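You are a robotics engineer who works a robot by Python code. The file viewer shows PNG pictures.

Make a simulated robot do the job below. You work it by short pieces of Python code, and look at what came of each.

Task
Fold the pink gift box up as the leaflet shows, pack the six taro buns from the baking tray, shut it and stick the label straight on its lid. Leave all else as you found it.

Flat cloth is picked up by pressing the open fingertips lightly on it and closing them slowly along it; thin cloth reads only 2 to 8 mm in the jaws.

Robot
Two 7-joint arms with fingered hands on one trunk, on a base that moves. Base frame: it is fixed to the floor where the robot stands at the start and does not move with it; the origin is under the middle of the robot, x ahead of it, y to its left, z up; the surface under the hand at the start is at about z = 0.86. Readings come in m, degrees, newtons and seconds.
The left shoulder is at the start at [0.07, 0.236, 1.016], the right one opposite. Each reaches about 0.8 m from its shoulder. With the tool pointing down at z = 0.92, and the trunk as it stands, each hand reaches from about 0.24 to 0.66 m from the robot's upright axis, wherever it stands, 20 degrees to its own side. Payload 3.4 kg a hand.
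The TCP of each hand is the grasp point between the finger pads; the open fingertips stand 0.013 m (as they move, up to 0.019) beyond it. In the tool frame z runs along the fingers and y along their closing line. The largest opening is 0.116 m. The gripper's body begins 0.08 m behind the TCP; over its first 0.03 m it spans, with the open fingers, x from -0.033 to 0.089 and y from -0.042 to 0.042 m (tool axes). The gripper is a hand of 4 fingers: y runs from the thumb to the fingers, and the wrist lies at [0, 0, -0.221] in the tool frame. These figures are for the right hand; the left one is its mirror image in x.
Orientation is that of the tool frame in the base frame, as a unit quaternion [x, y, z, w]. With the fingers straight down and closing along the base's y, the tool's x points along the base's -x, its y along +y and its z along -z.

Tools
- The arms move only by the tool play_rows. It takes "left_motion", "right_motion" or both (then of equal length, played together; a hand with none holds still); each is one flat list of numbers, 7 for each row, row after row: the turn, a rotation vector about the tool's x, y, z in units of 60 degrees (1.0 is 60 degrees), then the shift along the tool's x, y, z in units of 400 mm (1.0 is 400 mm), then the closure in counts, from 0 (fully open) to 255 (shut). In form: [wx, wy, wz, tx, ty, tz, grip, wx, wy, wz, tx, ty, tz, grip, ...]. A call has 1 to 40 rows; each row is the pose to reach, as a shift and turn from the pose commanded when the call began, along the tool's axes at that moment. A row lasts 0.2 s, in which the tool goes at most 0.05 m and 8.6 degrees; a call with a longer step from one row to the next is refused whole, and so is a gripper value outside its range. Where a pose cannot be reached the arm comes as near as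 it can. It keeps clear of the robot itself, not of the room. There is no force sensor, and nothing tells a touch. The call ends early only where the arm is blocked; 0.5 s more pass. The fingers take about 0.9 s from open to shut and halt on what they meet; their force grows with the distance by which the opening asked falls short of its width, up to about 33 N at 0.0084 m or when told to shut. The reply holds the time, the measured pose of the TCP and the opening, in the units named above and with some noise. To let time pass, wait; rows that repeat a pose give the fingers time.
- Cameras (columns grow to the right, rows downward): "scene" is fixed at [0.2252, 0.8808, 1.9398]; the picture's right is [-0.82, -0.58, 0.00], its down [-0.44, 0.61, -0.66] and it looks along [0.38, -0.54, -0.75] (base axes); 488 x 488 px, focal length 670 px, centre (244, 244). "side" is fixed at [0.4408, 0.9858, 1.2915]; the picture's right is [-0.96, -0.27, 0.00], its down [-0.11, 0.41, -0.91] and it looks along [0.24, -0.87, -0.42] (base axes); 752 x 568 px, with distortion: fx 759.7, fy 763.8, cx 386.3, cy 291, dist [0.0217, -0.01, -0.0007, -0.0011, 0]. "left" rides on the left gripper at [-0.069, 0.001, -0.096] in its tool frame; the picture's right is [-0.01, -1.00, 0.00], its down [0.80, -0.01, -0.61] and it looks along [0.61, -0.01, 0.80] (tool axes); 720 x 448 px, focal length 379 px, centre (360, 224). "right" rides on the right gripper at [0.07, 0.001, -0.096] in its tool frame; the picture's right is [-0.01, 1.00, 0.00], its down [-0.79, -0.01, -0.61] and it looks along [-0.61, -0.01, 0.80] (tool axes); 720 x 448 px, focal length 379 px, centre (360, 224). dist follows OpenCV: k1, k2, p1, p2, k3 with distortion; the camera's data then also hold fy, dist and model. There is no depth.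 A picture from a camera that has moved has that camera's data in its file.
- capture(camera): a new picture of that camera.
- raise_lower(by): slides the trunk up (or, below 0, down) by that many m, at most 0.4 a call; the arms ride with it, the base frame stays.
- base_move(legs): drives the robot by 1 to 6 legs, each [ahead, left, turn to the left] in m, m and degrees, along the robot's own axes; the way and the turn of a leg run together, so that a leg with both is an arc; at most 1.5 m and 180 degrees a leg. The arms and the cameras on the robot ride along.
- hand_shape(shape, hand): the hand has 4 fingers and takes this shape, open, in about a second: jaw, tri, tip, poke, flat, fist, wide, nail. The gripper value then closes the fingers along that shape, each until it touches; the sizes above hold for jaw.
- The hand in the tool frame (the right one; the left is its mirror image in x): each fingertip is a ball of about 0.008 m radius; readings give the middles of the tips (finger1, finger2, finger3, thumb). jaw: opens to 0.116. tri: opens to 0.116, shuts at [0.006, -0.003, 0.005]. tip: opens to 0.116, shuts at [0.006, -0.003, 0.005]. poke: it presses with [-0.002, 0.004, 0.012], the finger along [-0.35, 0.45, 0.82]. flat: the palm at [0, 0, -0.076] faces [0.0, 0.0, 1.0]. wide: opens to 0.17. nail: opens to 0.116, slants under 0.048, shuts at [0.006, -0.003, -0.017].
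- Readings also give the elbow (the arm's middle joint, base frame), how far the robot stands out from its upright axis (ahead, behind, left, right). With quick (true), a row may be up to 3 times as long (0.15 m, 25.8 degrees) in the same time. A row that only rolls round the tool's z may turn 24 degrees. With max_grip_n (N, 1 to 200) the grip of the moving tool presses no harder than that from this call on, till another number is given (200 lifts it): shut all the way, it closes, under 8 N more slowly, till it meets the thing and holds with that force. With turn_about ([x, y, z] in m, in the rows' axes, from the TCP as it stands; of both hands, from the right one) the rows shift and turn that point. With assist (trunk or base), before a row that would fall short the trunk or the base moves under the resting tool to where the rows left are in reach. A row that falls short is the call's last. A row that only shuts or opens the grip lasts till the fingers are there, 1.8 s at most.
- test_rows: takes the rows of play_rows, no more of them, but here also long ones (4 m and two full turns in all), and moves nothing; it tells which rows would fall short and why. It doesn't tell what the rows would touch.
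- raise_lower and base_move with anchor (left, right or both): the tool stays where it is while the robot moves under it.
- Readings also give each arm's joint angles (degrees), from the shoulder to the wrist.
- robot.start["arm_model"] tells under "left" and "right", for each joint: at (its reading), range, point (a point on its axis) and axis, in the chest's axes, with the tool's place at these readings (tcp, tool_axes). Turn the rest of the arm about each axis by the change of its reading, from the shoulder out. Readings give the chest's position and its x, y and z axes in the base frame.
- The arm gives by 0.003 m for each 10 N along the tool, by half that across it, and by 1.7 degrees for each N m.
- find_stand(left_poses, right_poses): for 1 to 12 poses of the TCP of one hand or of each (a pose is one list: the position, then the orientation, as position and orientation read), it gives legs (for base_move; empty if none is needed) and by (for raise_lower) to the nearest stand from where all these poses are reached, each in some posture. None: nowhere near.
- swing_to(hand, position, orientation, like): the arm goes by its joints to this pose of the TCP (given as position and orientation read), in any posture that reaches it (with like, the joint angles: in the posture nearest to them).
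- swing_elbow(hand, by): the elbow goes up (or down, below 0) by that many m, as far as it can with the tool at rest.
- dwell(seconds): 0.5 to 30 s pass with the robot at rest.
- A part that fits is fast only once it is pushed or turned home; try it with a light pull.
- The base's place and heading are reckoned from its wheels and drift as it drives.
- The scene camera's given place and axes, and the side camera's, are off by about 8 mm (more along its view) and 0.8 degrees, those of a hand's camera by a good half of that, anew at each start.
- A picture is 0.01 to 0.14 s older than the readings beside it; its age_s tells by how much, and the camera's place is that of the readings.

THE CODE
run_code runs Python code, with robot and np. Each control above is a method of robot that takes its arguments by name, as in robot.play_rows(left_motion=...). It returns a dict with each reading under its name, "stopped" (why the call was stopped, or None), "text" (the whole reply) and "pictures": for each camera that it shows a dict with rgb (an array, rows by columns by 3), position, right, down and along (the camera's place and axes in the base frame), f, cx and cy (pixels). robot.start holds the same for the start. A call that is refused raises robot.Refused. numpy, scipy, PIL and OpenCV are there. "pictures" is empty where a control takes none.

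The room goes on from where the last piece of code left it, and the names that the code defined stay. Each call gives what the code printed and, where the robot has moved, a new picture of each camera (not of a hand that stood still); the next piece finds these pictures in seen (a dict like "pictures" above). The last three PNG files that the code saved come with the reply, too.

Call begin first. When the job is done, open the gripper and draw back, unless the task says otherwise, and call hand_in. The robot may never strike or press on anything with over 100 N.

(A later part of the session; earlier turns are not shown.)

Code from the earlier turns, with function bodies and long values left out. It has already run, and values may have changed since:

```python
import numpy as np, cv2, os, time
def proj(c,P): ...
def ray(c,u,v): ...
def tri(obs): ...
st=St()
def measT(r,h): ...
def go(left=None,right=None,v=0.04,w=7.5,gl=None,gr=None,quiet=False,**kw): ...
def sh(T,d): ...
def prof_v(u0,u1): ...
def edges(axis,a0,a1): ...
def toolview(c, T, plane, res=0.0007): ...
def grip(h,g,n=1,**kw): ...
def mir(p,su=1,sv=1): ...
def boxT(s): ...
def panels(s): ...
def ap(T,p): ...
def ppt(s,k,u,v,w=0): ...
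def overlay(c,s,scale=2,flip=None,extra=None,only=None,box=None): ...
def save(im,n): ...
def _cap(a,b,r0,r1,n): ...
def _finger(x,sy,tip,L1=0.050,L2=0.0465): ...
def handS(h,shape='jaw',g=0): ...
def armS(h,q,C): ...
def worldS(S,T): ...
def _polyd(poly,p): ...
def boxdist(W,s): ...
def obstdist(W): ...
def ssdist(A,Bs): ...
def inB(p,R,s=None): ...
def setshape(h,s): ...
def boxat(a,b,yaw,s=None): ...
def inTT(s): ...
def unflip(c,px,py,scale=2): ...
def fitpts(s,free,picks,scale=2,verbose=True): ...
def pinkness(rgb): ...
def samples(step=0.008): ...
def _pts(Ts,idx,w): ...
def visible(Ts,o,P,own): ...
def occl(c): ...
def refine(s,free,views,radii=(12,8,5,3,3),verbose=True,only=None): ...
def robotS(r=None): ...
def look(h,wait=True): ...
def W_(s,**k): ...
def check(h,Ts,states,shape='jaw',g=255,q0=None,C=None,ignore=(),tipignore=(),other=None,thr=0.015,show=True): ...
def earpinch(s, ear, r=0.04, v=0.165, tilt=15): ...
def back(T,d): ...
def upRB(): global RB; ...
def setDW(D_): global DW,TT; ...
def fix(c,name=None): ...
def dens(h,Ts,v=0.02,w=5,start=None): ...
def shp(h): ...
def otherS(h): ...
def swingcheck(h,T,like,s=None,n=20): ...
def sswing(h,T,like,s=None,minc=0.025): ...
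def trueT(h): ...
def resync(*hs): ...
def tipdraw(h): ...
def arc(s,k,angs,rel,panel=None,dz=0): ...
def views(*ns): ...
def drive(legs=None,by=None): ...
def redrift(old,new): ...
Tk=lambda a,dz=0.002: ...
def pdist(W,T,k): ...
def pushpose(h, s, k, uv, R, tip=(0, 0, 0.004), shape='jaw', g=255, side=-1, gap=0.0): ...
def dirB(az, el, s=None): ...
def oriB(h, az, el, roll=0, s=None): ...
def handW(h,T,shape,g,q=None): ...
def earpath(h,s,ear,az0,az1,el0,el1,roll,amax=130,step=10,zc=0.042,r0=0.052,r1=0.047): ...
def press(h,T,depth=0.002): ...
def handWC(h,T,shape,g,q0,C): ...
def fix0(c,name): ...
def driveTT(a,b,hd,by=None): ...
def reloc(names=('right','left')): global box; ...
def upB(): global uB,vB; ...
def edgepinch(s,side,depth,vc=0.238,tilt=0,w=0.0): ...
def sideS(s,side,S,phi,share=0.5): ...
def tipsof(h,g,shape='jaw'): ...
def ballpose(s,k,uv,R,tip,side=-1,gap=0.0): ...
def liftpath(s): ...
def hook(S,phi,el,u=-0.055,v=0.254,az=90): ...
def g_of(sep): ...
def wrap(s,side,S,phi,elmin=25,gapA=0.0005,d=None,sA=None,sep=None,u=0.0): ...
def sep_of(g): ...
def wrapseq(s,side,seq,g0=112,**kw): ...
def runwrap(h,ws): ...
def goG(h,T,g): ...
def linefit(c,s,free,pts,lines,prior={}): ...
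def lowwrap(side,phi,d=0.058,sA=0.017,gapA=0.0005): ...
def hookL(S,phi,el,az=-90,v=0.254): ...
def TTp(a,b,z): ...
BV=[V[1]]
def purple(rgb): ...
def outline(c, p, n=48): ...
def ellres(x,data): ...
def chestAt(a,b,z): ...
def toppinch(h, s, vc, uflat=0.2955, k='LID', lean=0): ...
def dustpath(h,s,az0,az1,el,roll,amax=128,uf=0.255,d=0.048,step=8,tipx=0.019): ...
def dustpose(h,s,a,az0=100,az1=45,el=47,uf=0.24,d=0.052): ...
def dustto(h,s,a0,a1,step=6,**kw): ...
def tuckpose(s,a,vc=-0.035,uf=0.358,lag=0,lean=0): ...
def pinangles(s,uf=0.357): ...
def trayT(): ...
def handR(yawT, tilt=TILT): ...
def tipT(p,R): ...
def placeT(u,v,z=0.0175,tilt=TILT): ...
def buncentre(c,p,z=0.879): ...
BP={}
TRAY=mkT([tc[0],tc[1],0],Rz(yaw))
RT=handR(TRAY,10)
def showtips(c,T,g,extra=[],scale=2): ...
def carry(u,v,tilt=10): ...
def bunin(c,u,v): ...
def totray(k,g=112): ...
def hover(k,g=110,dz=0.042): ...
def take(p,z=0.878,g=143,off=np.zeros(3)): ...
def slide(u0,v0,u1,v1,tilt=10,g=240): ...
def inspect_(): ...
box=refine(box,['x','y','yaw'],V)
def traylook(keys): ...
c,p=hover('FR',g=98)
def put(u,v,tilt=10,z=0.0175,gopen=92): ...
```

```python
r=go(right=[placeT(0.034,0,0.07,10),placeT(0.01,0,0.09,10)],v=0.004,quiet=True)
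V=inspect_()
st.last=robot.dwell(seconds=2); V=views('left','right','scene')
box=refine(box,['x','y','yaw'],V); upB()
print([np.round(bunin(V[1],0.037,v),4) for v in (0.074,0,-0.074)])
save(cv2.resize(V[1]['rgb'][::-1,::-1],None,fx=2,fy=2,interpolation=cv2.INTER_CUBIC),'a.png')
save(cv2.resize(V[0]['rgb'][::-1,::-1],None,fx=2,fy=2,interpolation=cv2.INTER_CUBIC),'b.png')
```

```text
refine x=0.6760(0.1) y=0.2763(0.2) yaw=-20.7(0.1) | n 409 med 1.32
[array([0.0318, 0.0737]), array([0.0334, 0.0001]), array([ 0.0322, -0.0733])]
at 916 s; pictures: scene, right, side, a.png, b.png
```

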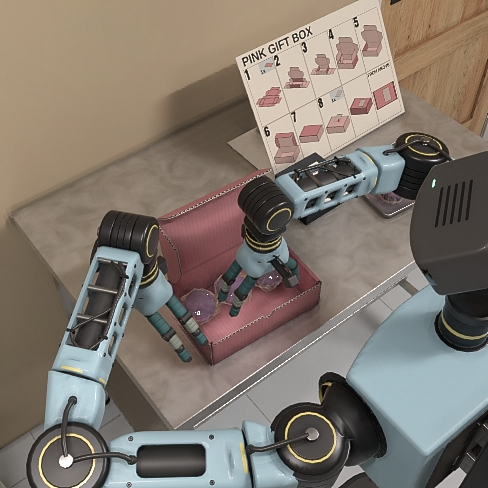

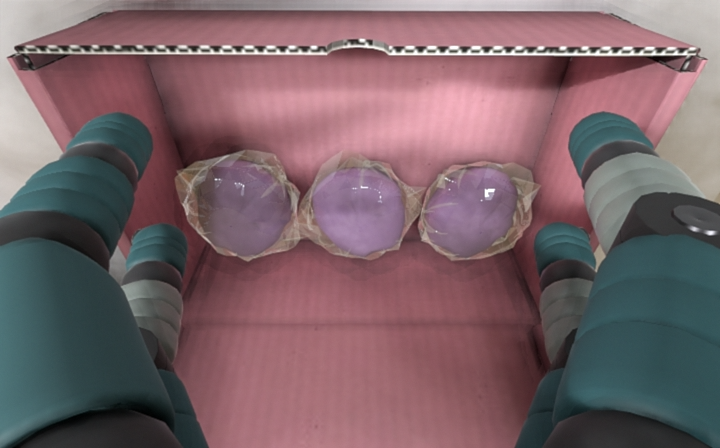

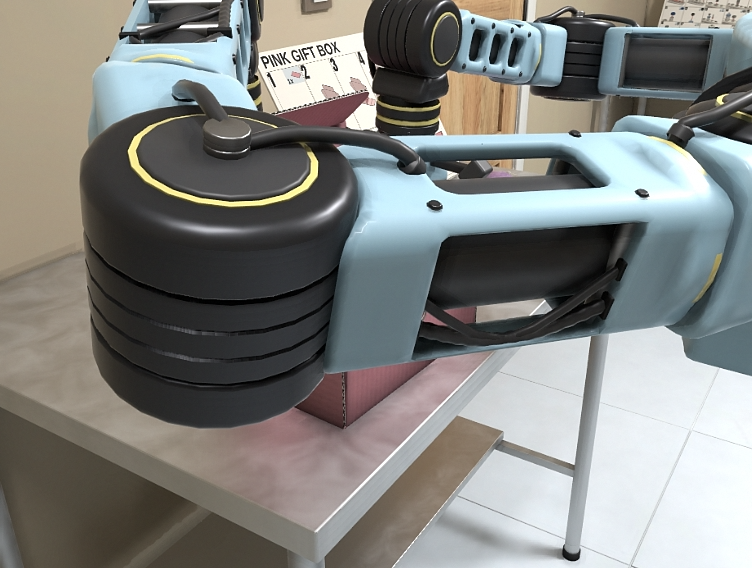

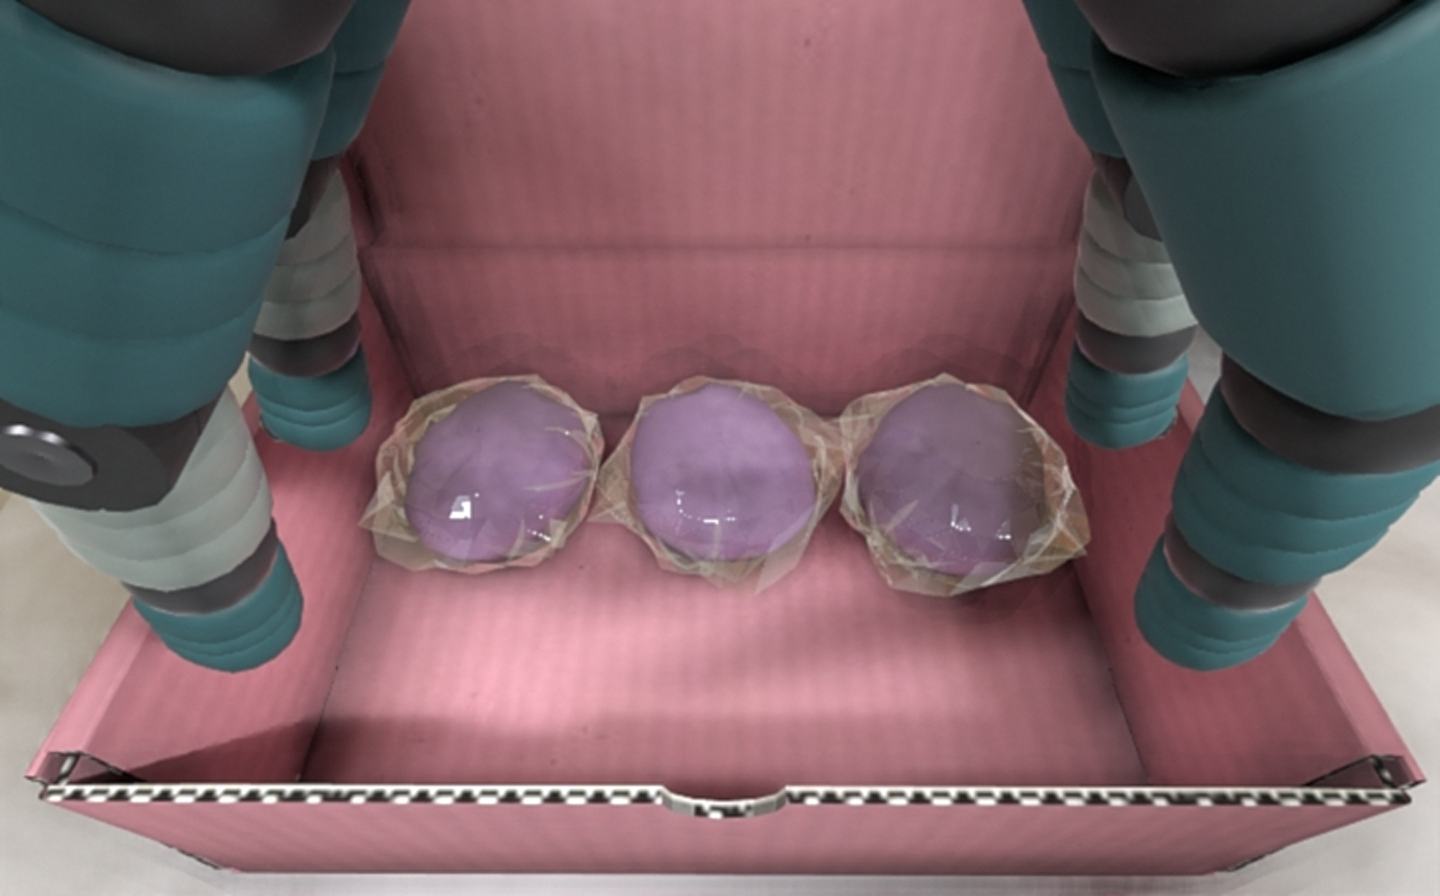

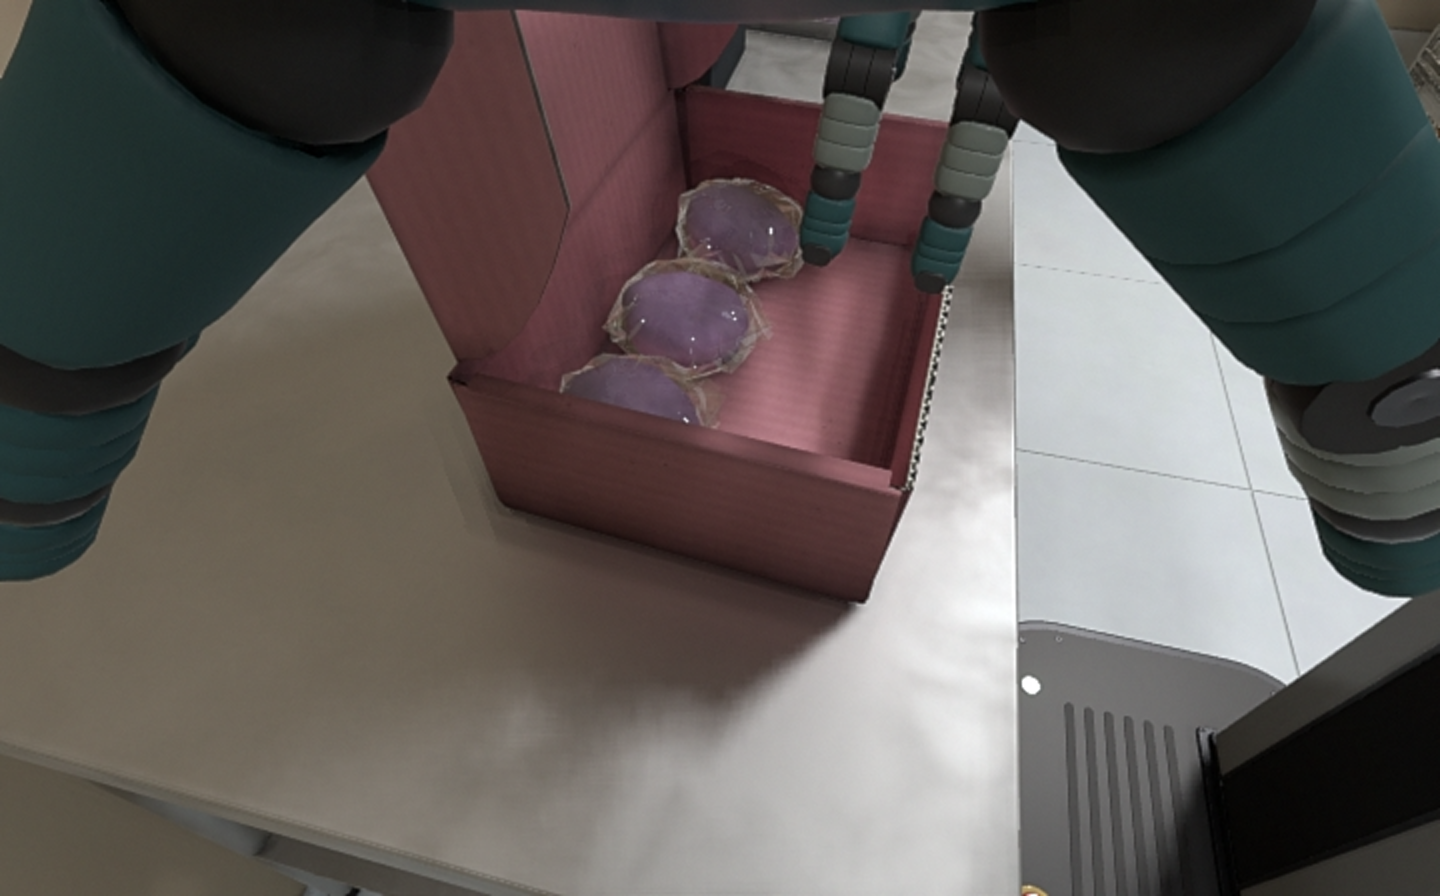

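```python
grip('right',128,max_grip_n=10)
for v in (0.036,-0.036):
    Ps=[placeT(-0.041,v,0.10,1),placeT(-0.041,v,0.05,1),placeT(-0.041,v,0.017,1),placeT(-0.0215,v,0.017,1)]
    check('right',dens('right',Ps),box,'jaw',128,thr=0.012,ignore=('base','table'),other=otherS('right'))
    r=go(right=Ps[:2],v=0.02,quiet=True); resync('right')
    r=go(right=Ps[2],v=0.01,quiet=True); r=go(right=Ps[3],v=0.003,quiet=True); print('err',np.round((measT(r,'right')[:3,3]-Ps[3][:3,3])*1000,1))
    r=go(right=[placeT(-0.037,v,0.017,1),placeT(-0.04,v,0.06,1)],v=0.012,quiet=True)
V=inspect_()
box=refine(box,['x','y','yaw'],V); upB()
print([np.round(bunin(V[1],0.037,v),4) for v in (0.074,0,-0.074)])
save(overlay(V[1],box,2),'a.png')
```

```text
IKerr 0.0000 margin 21 q0 [ 94.   7. -87.  91.  91. -94.  -2.] q1 [ 86.  -0. -96.  76.  86. -83.  -9.] elbowmin 76
  near: F 9.7@7 f1.5
resync right [ 0.6  0.3 -2. ] 0.31
err [-1.8 -1.9 -1.1]
 IKerr 0.0000 margin 24 q0 [ 87.   4. -88.  86.  86. -91.  -5.] q1 [ 88.  15. -97.  92.  86. -82.  -9.] elbowmin 86
  near: F 9.7@9 f1.5
resync right [-1.6 -0.5 -1. ] 0.20
err [-0.   0.4  0.2]
refine x=0.6770(0.1) y=0.2764(0.2) yaw=-20.5(0.0) | n 423 med 1.29
[array([0.0328, 0.0742]), array([ 0.0373, -0.0002]), array([ 0.0362, -0.0713])]
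at 934 s; pictures: scene, side, a.png
```

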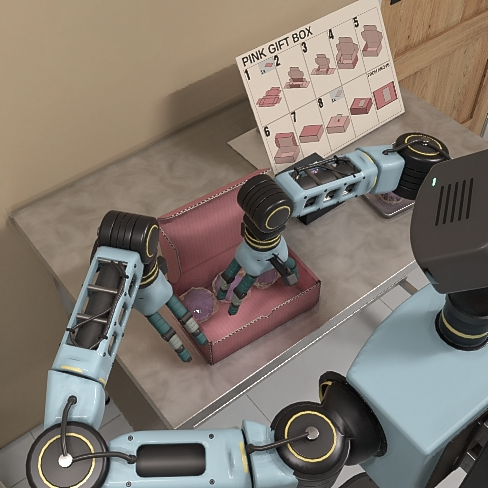

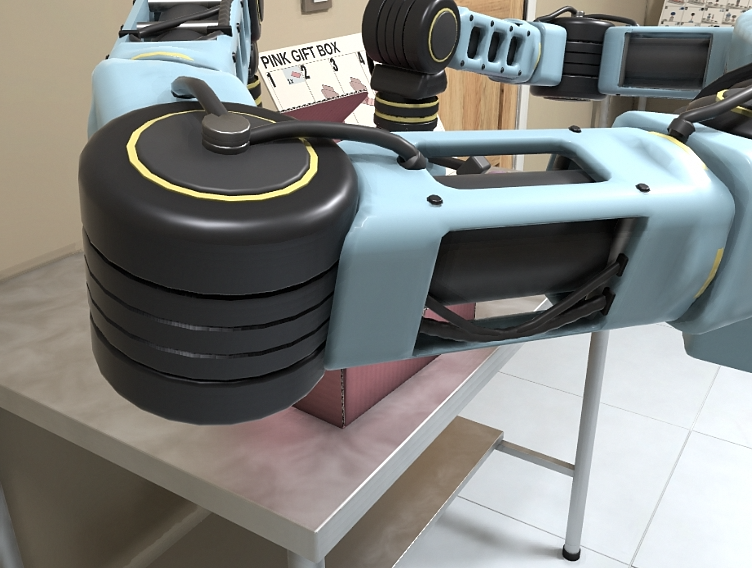

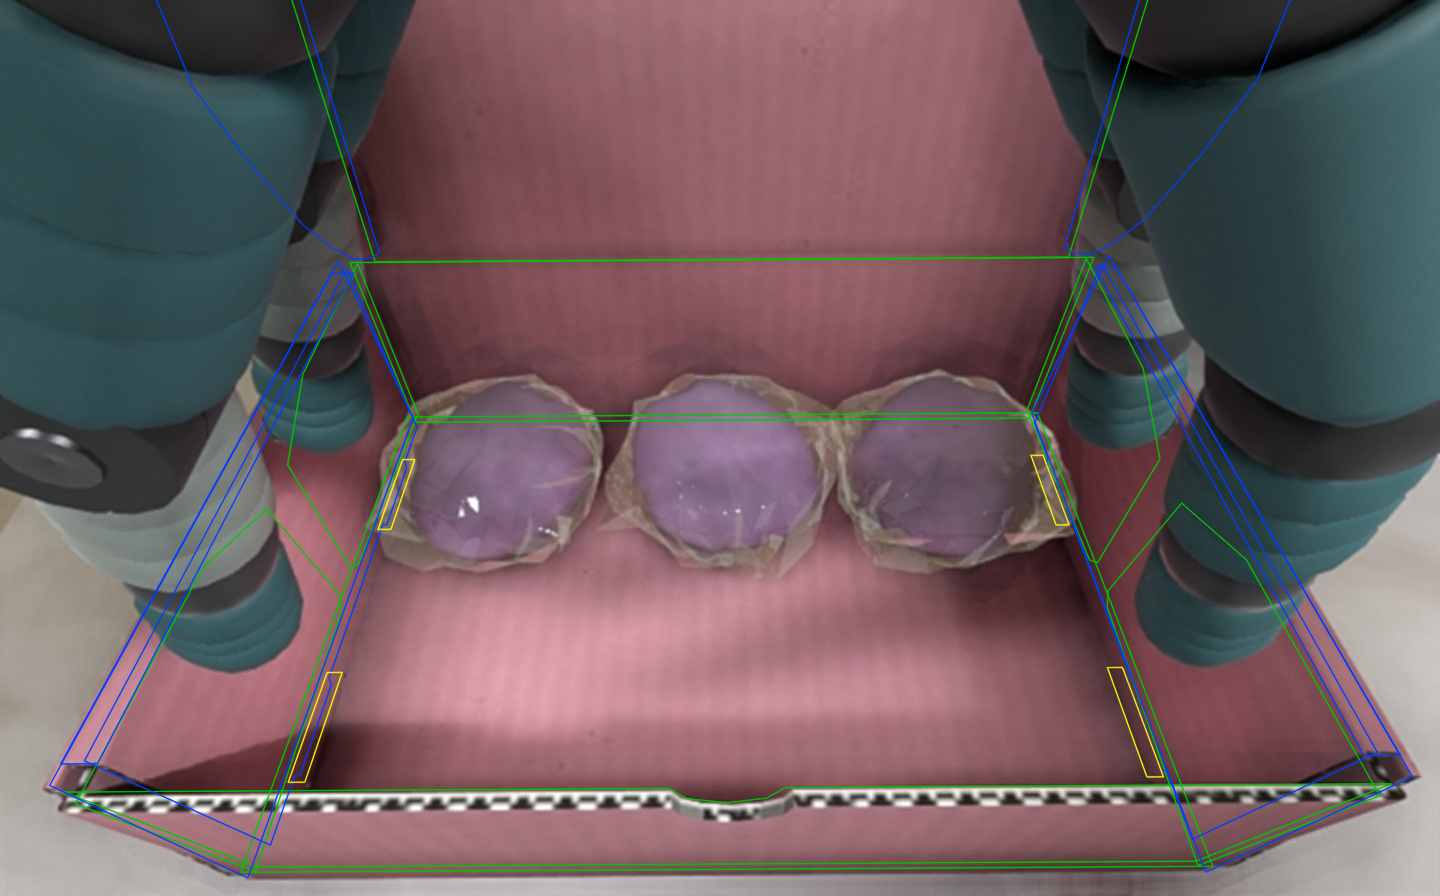

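```python
grip('right',128,max_grip_n=10)
for v,ue in ((0.036,-0.0155),(-0.036,-0.019)):
    Ps=[placeT(-0.039,v,0.10,1),placeT(-0.039,v,0.05,1),placeT(-0.039,v,0.017,1),placeT(ue,v,0.017,1)]
    r=go(right=Ps[:2],v=0.02,quiet=True); resync('right')
    r=go(right=Ps[2],v=0.01,quiet=True); r=go(right=Ps[3],v=0.003,quiet=True); print('err',np.round((measT(r,'right')[:3,3]-Ps[3][:3,3])*1000,1))
    r=go(right=[placeT(-0.035,v,0.017,1),placeT(-0.039,v,0.06,1)],v=0.012,quiet=True)
V=inspect_()
box=refine(box,['x','y','yaw'],V); upB()
print([np.round(bunin(V[1],0.037,v),4) for v in (0.074,0,-0.074)])
save(overlay(V[1],box,2),'c.png')
P=[placeT(-0.045,-0.12,0.125,8),tipT(TTp(0.085,-0.56,0.99),RT)]
r=go(right=P,v=0.04,quiet=True)
c,p=hover('FL',g=98)
save(showtips(c,tipT(p*[1,1,0]+[0,0,0.878],RT),98,[p]),'b.png')
assert abs(ap(np.linalg.inv(TRAY),p)[1])<0.067
take(p)
```

```text
resync right [ 0.6  0.1 -0.8] 0.34
err [-0.7 -0.2  0.2]
resync right [-2.6 -0.5  1.1] 0.23
err [ 0.1 -0.  -0.6]
refine x=0.6814(0.1) y=0.2754(0.1) yaw=-21.2(0.1) | n 414 med 1.46
[array([0.0354, 0.0747]), array([0.039, 0.   ]), array([ 0.0401, -0.074 ])]
resync right [ 2.3 -1.1 -0.2] 0.46
FL moved [-3.4  4.4  0. ] in tray [-0.0386  0.0626]
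down err [-0.3  1.6 -1.6]
gap 0.0474 [[0.0189, 0.0295, 0.0047], [-0.0191, 0.0343, 0.0055], [-0.019, -0.034, 0.005], [0.0184, -0.0321, 0.0053]]
at 968 s; pictures: scene, right, side, c.png, b.png, a.png
```

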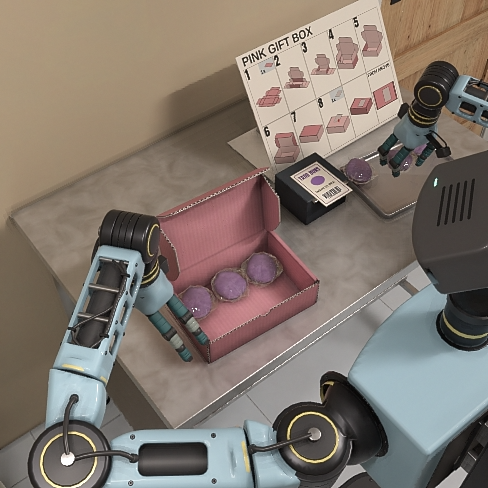

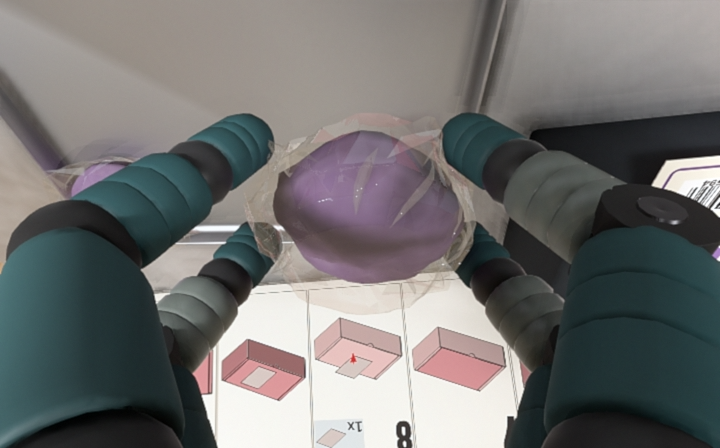

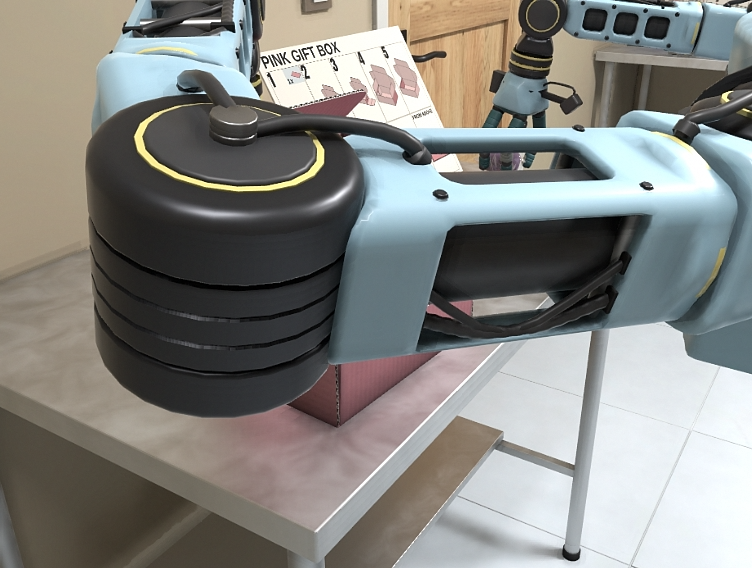

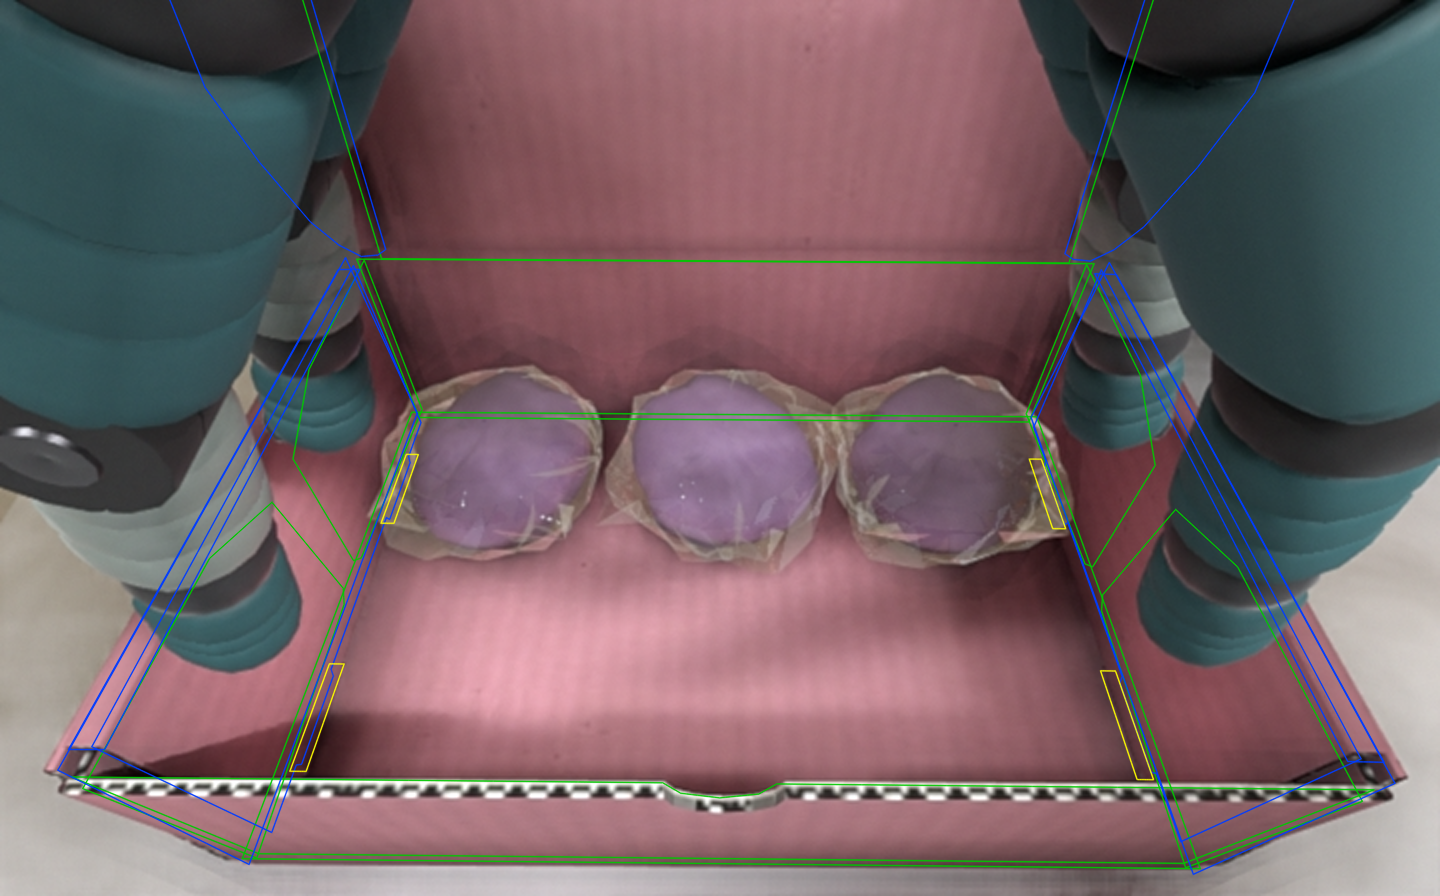

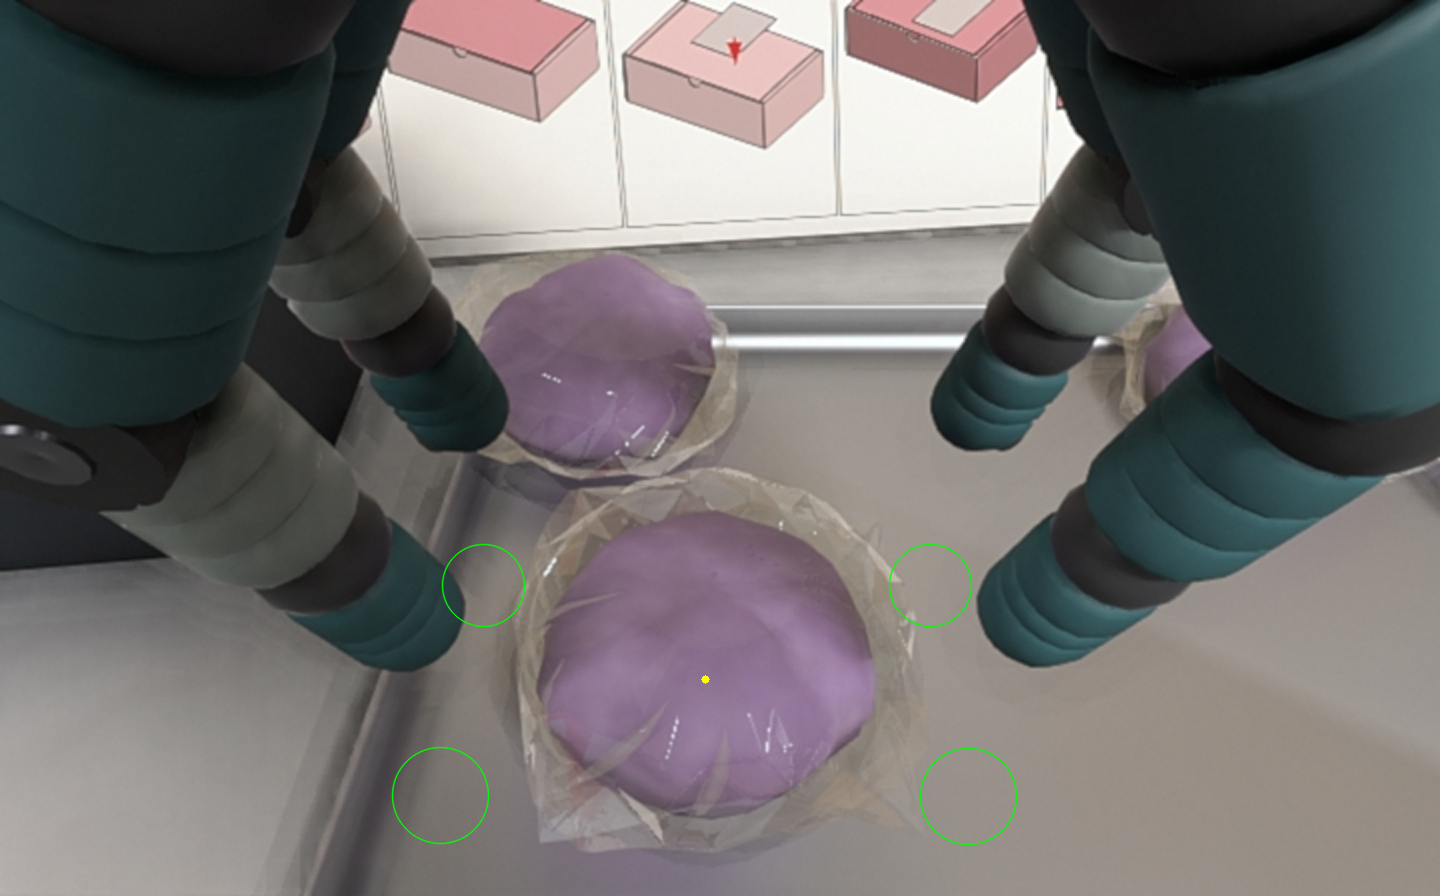

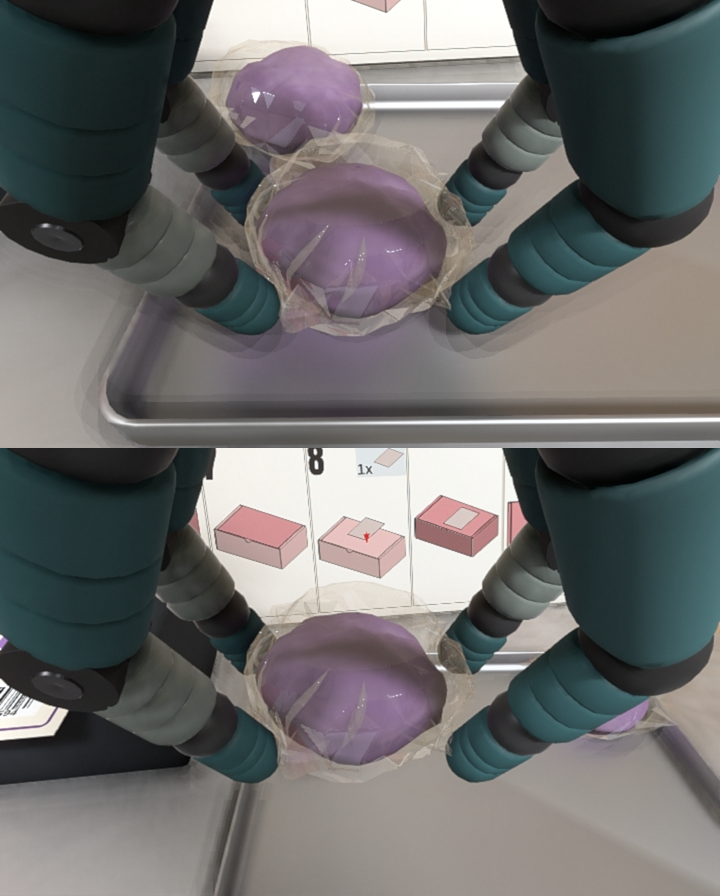

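```python
put(-0.033,0.037,tilt=5,gopen=94)
r=go(right=placeT(-0.036,0.02,0.085,5),v=0.012,quiet=True)
V=views('left','right','scene')
b4=bunin(V[1],-0.034,0.037); print(np.round(b4,4))
save(overlay(V[1],box,2),'a.png')
```

```text
resync right [ 2.7  2.1 -0.1] 0.37
 IKerr 0.0000 margin 23 q0 [ 91.   1. -88.  82.  86. -92.  -4.] q1 [ 86.   0. -97.  81.  82. -82.  -4.] elbowmin 81
  near: 
err [-2.1 -1.7 -0.7] gap 0.0474
[[0.0187, 0.0447, 0.0052], [-0.0191, 0.0458, 0.0055], [-0.0192, -0.045, 0.0052], [0.0181, -0.0448, 0.0045]]
[-0.0341  0.0391]
at 985 s; pictures: scene, right, side, b.png, a.png
```

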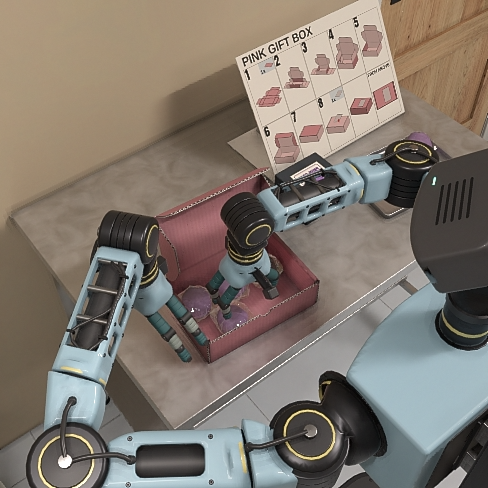

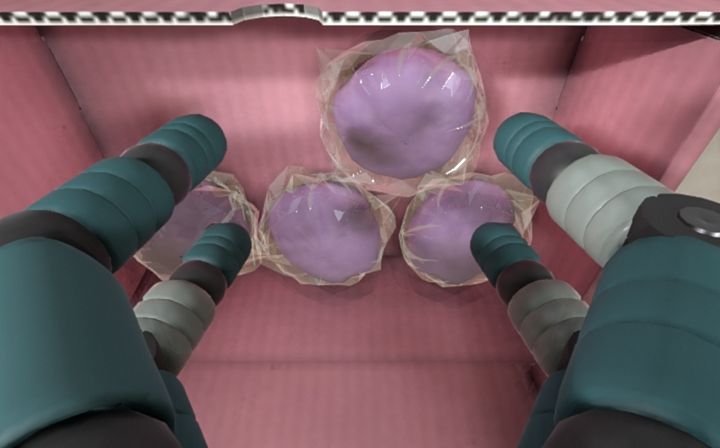

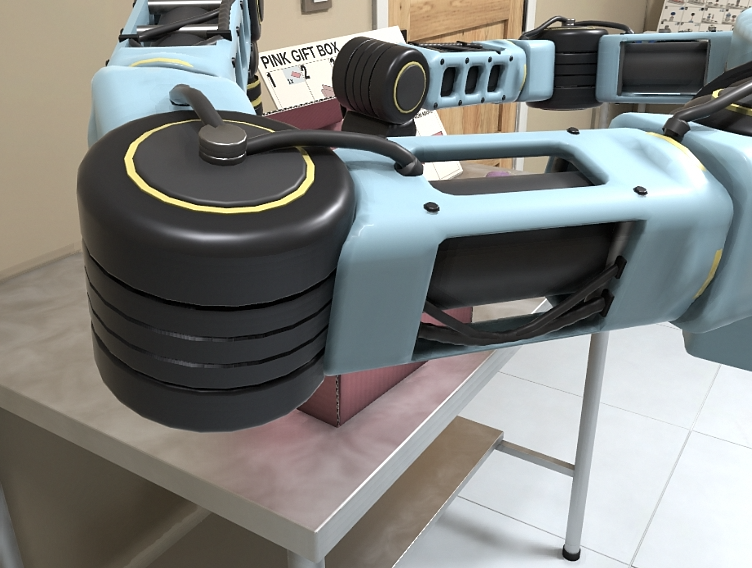

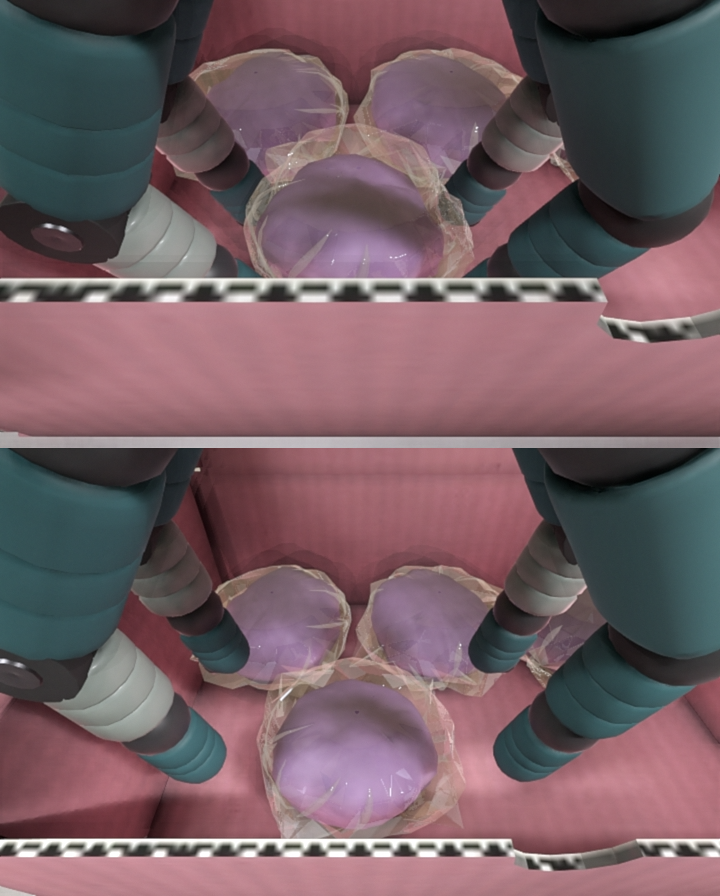

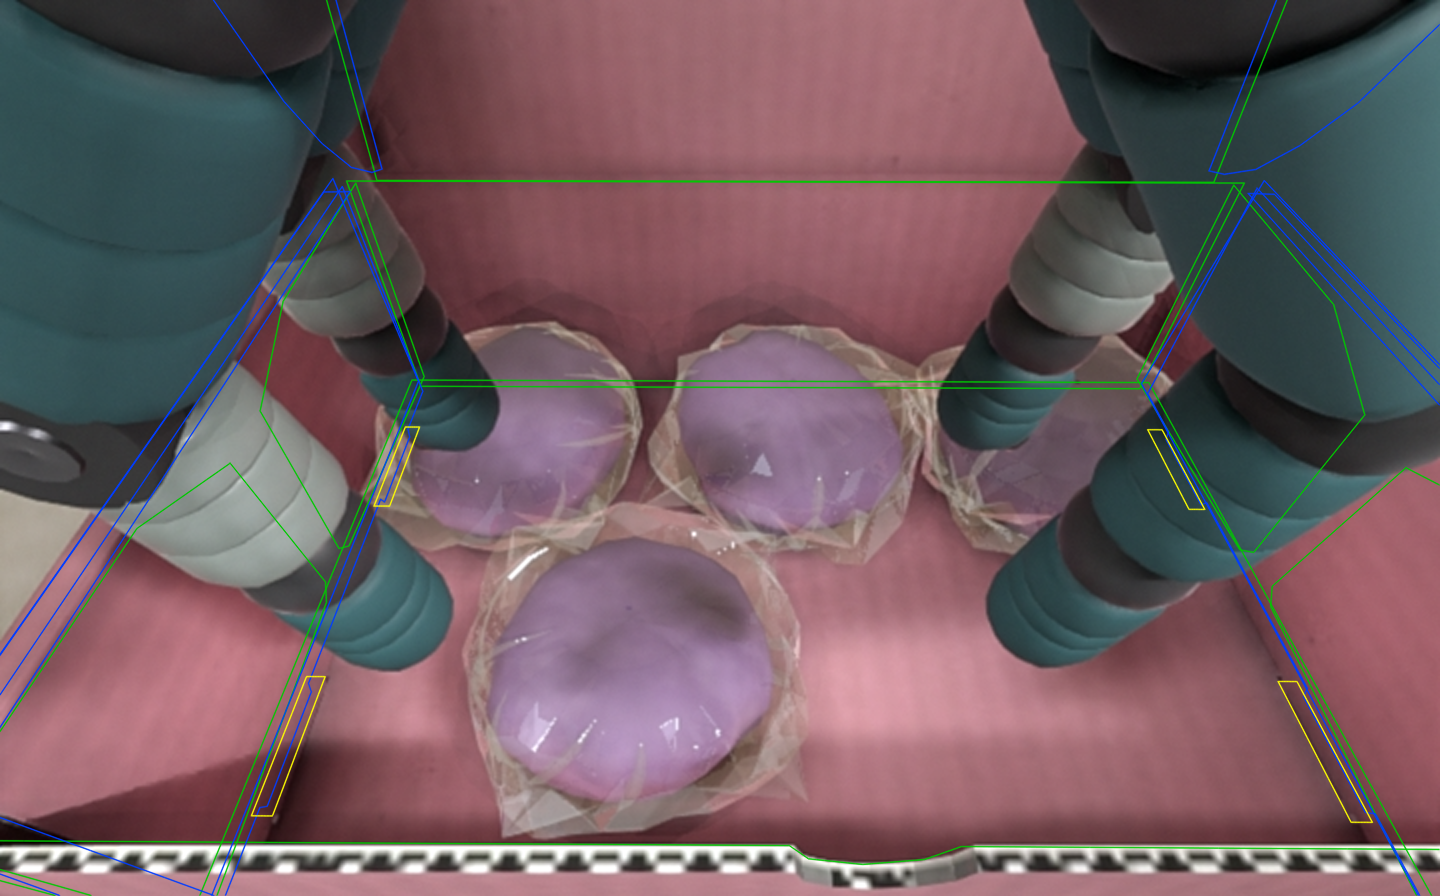

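```python
slide(-0.034,-0.022,-0.034,0.018,tilt=4)
V=inspect_()
box=refine(box,['x','y','yaw'],V); upB()
print([np.round(bunin(V[1],u,v),4) for u,v in ((0.037,0.074),(0.037,0),(0.037,-0.074),(-0.035,0.074))])
save(overlay(V[1],box,2),'a.png')
c=traylook(('BL','BR'))
```

```text
IKerr 0.0000 margin 25 q0 [ 87.  14. -89.  95.  83. -90.  -5.] q1 [ 85.   5. -96.  85.  82. -83.  -5.] elbowmin 85
  near: 
resync right [-2.5 -1.3 -0.1] 0.26
err [-0.  -0.4 -0.9]
refine x=0.6871(0.1) y=0.2830(0.2) yaw=-22.6(0.1) | n 452 med 1.32
[array([0.033 , 0.0743]), array([ 0.0373, -0.0004]), array([ 0.0374, -0.0749]), array([-0.0343,  0.0667])]
BL [3.6 0.7 0. ] [0.0499 0.0968]
BR [-0.9  0.8  0. ] [ 0.0502 -0.0876]
at 1003 s; pictures: scene, right, side, a.png, b.png
```

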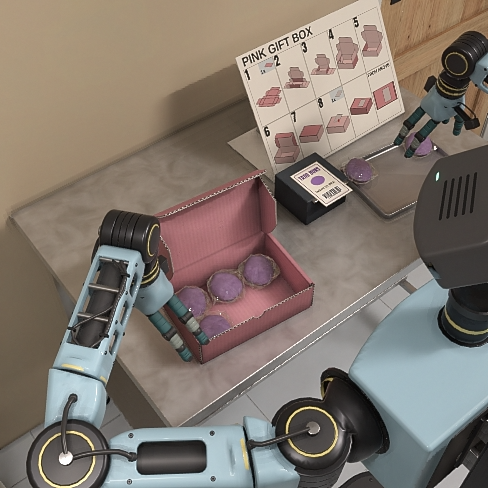

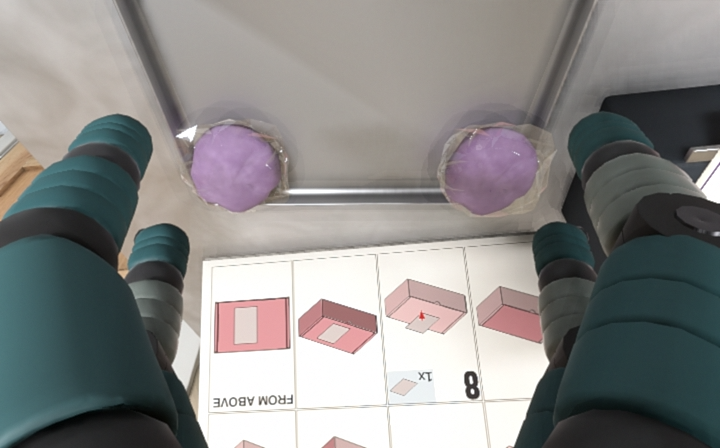

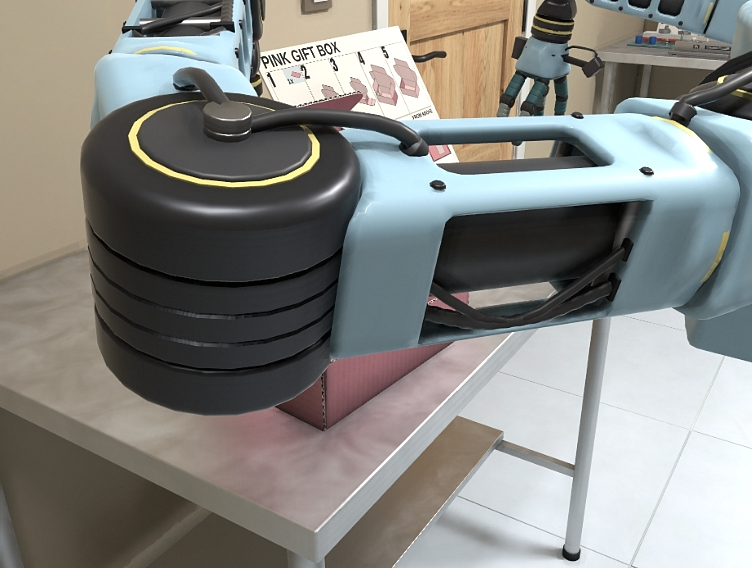

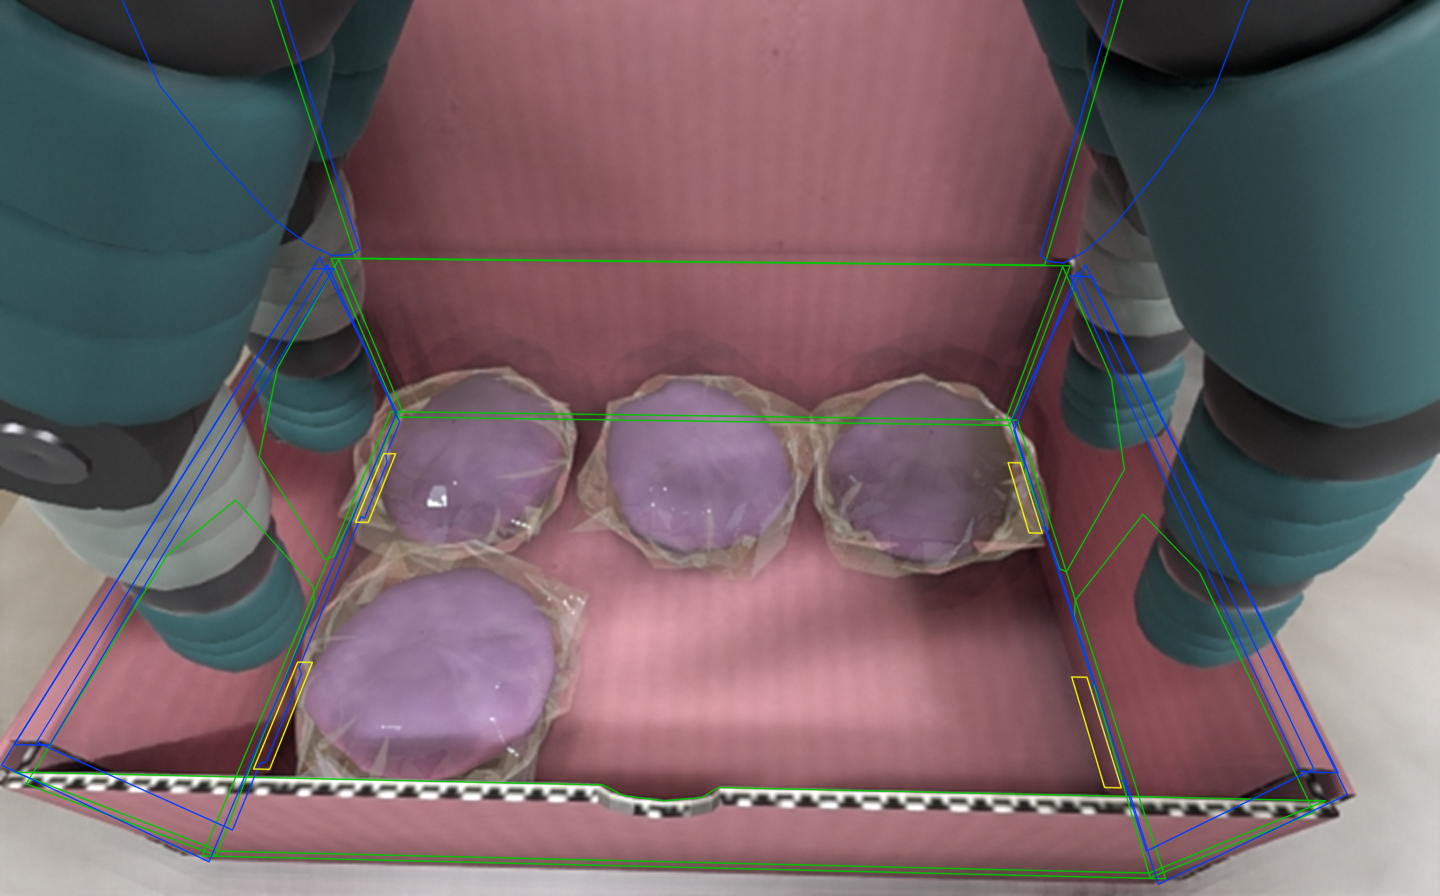

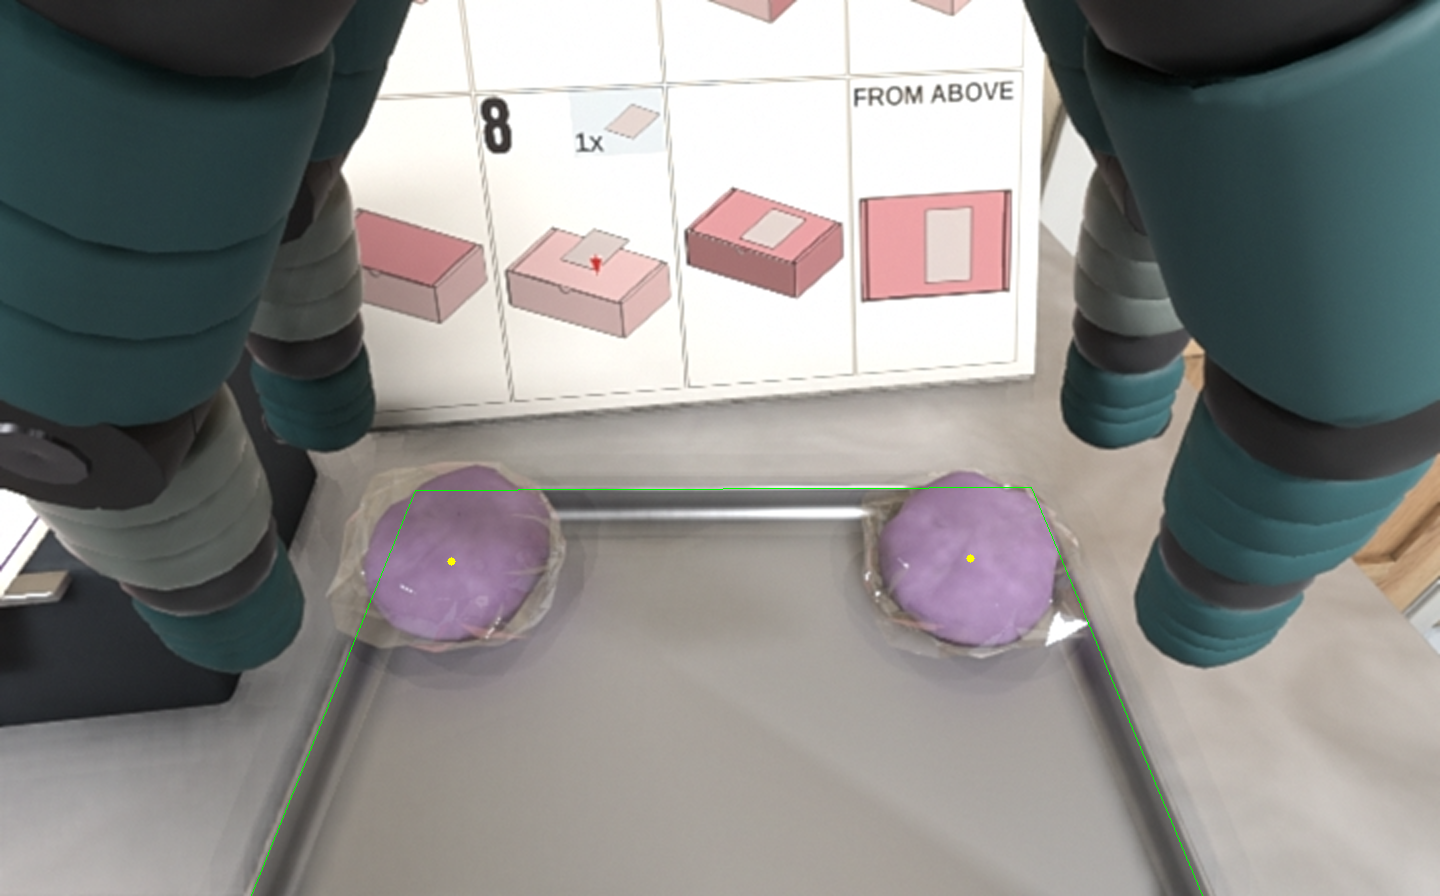

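```python
c0=c
c,p=hover('BR',g=88,dz=0.05)
for k in ('BR',):
    def ctr(cc):
        U=outline(cc,BP[k]); D=np.array([ray(cc,*u)[1] for u in U]); w=np.linalg.lstsq(D,np.ones(len(D)),rcond=None)[0]; return proj(cc,cc['position']+w/np.linalg.norm(w)*0.2)
    q,e=tri([(cc,*ctr(cc)) for cc in (c0,c,BV[0])][:2]); print('two-view centre',np.round(ap(np.linalg.inv(TRAY),q),4),np.round(e,4))
xT,yT=TRAY[:3,0],TRAY[:3,1]
T0=tipT(p*[1,1,0]+[0,0,0.8885],RT)
r=go(right=[sh(T0,[0,0,0.02]),T0],v=0.008,quiet=True); print('err',np.round((measT(r,'right')[:3,3]-T0[:3,3])*1000,1))
c1=look('right')
T1=sh(T0,0.045*yT-0.006*xT)
r=go(right=T1,v=0.004,quiet=True)
c2=views('right')[0]
r=go(right=[sh(T1,-0.007*yT),sh(T1,-0.007*yT+[0,0,0.035])],v=0.008,quiet=True)
c3=views('right')[0]
BP['BR']=p+0.036*yT
for it in range(3): BP['BR']=buncentre(c3,BP['BR'])
print(np.round(ap(np.linalg.inv(TRAY),BP['BR']),4))
save(np.vstack([x['rgb'][::-1,::-1] for x in (c1,c2,c3)]),'a.png')
```

```text
resync right [-0.  -0.7 -1.5] 0.23
BR moved [ 1.6 -2.8  0. ] in tray [ 0.0528 -0.0896]
two-view centre [ 0.0553 -0.0899  0.8738] [0.0007 0.0007]
err [-1.   1.2 -2.3]
[ 0.0488 -0.0545  0.879 ]
at 1015 s; pictures: scene, right, side, a.png
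```

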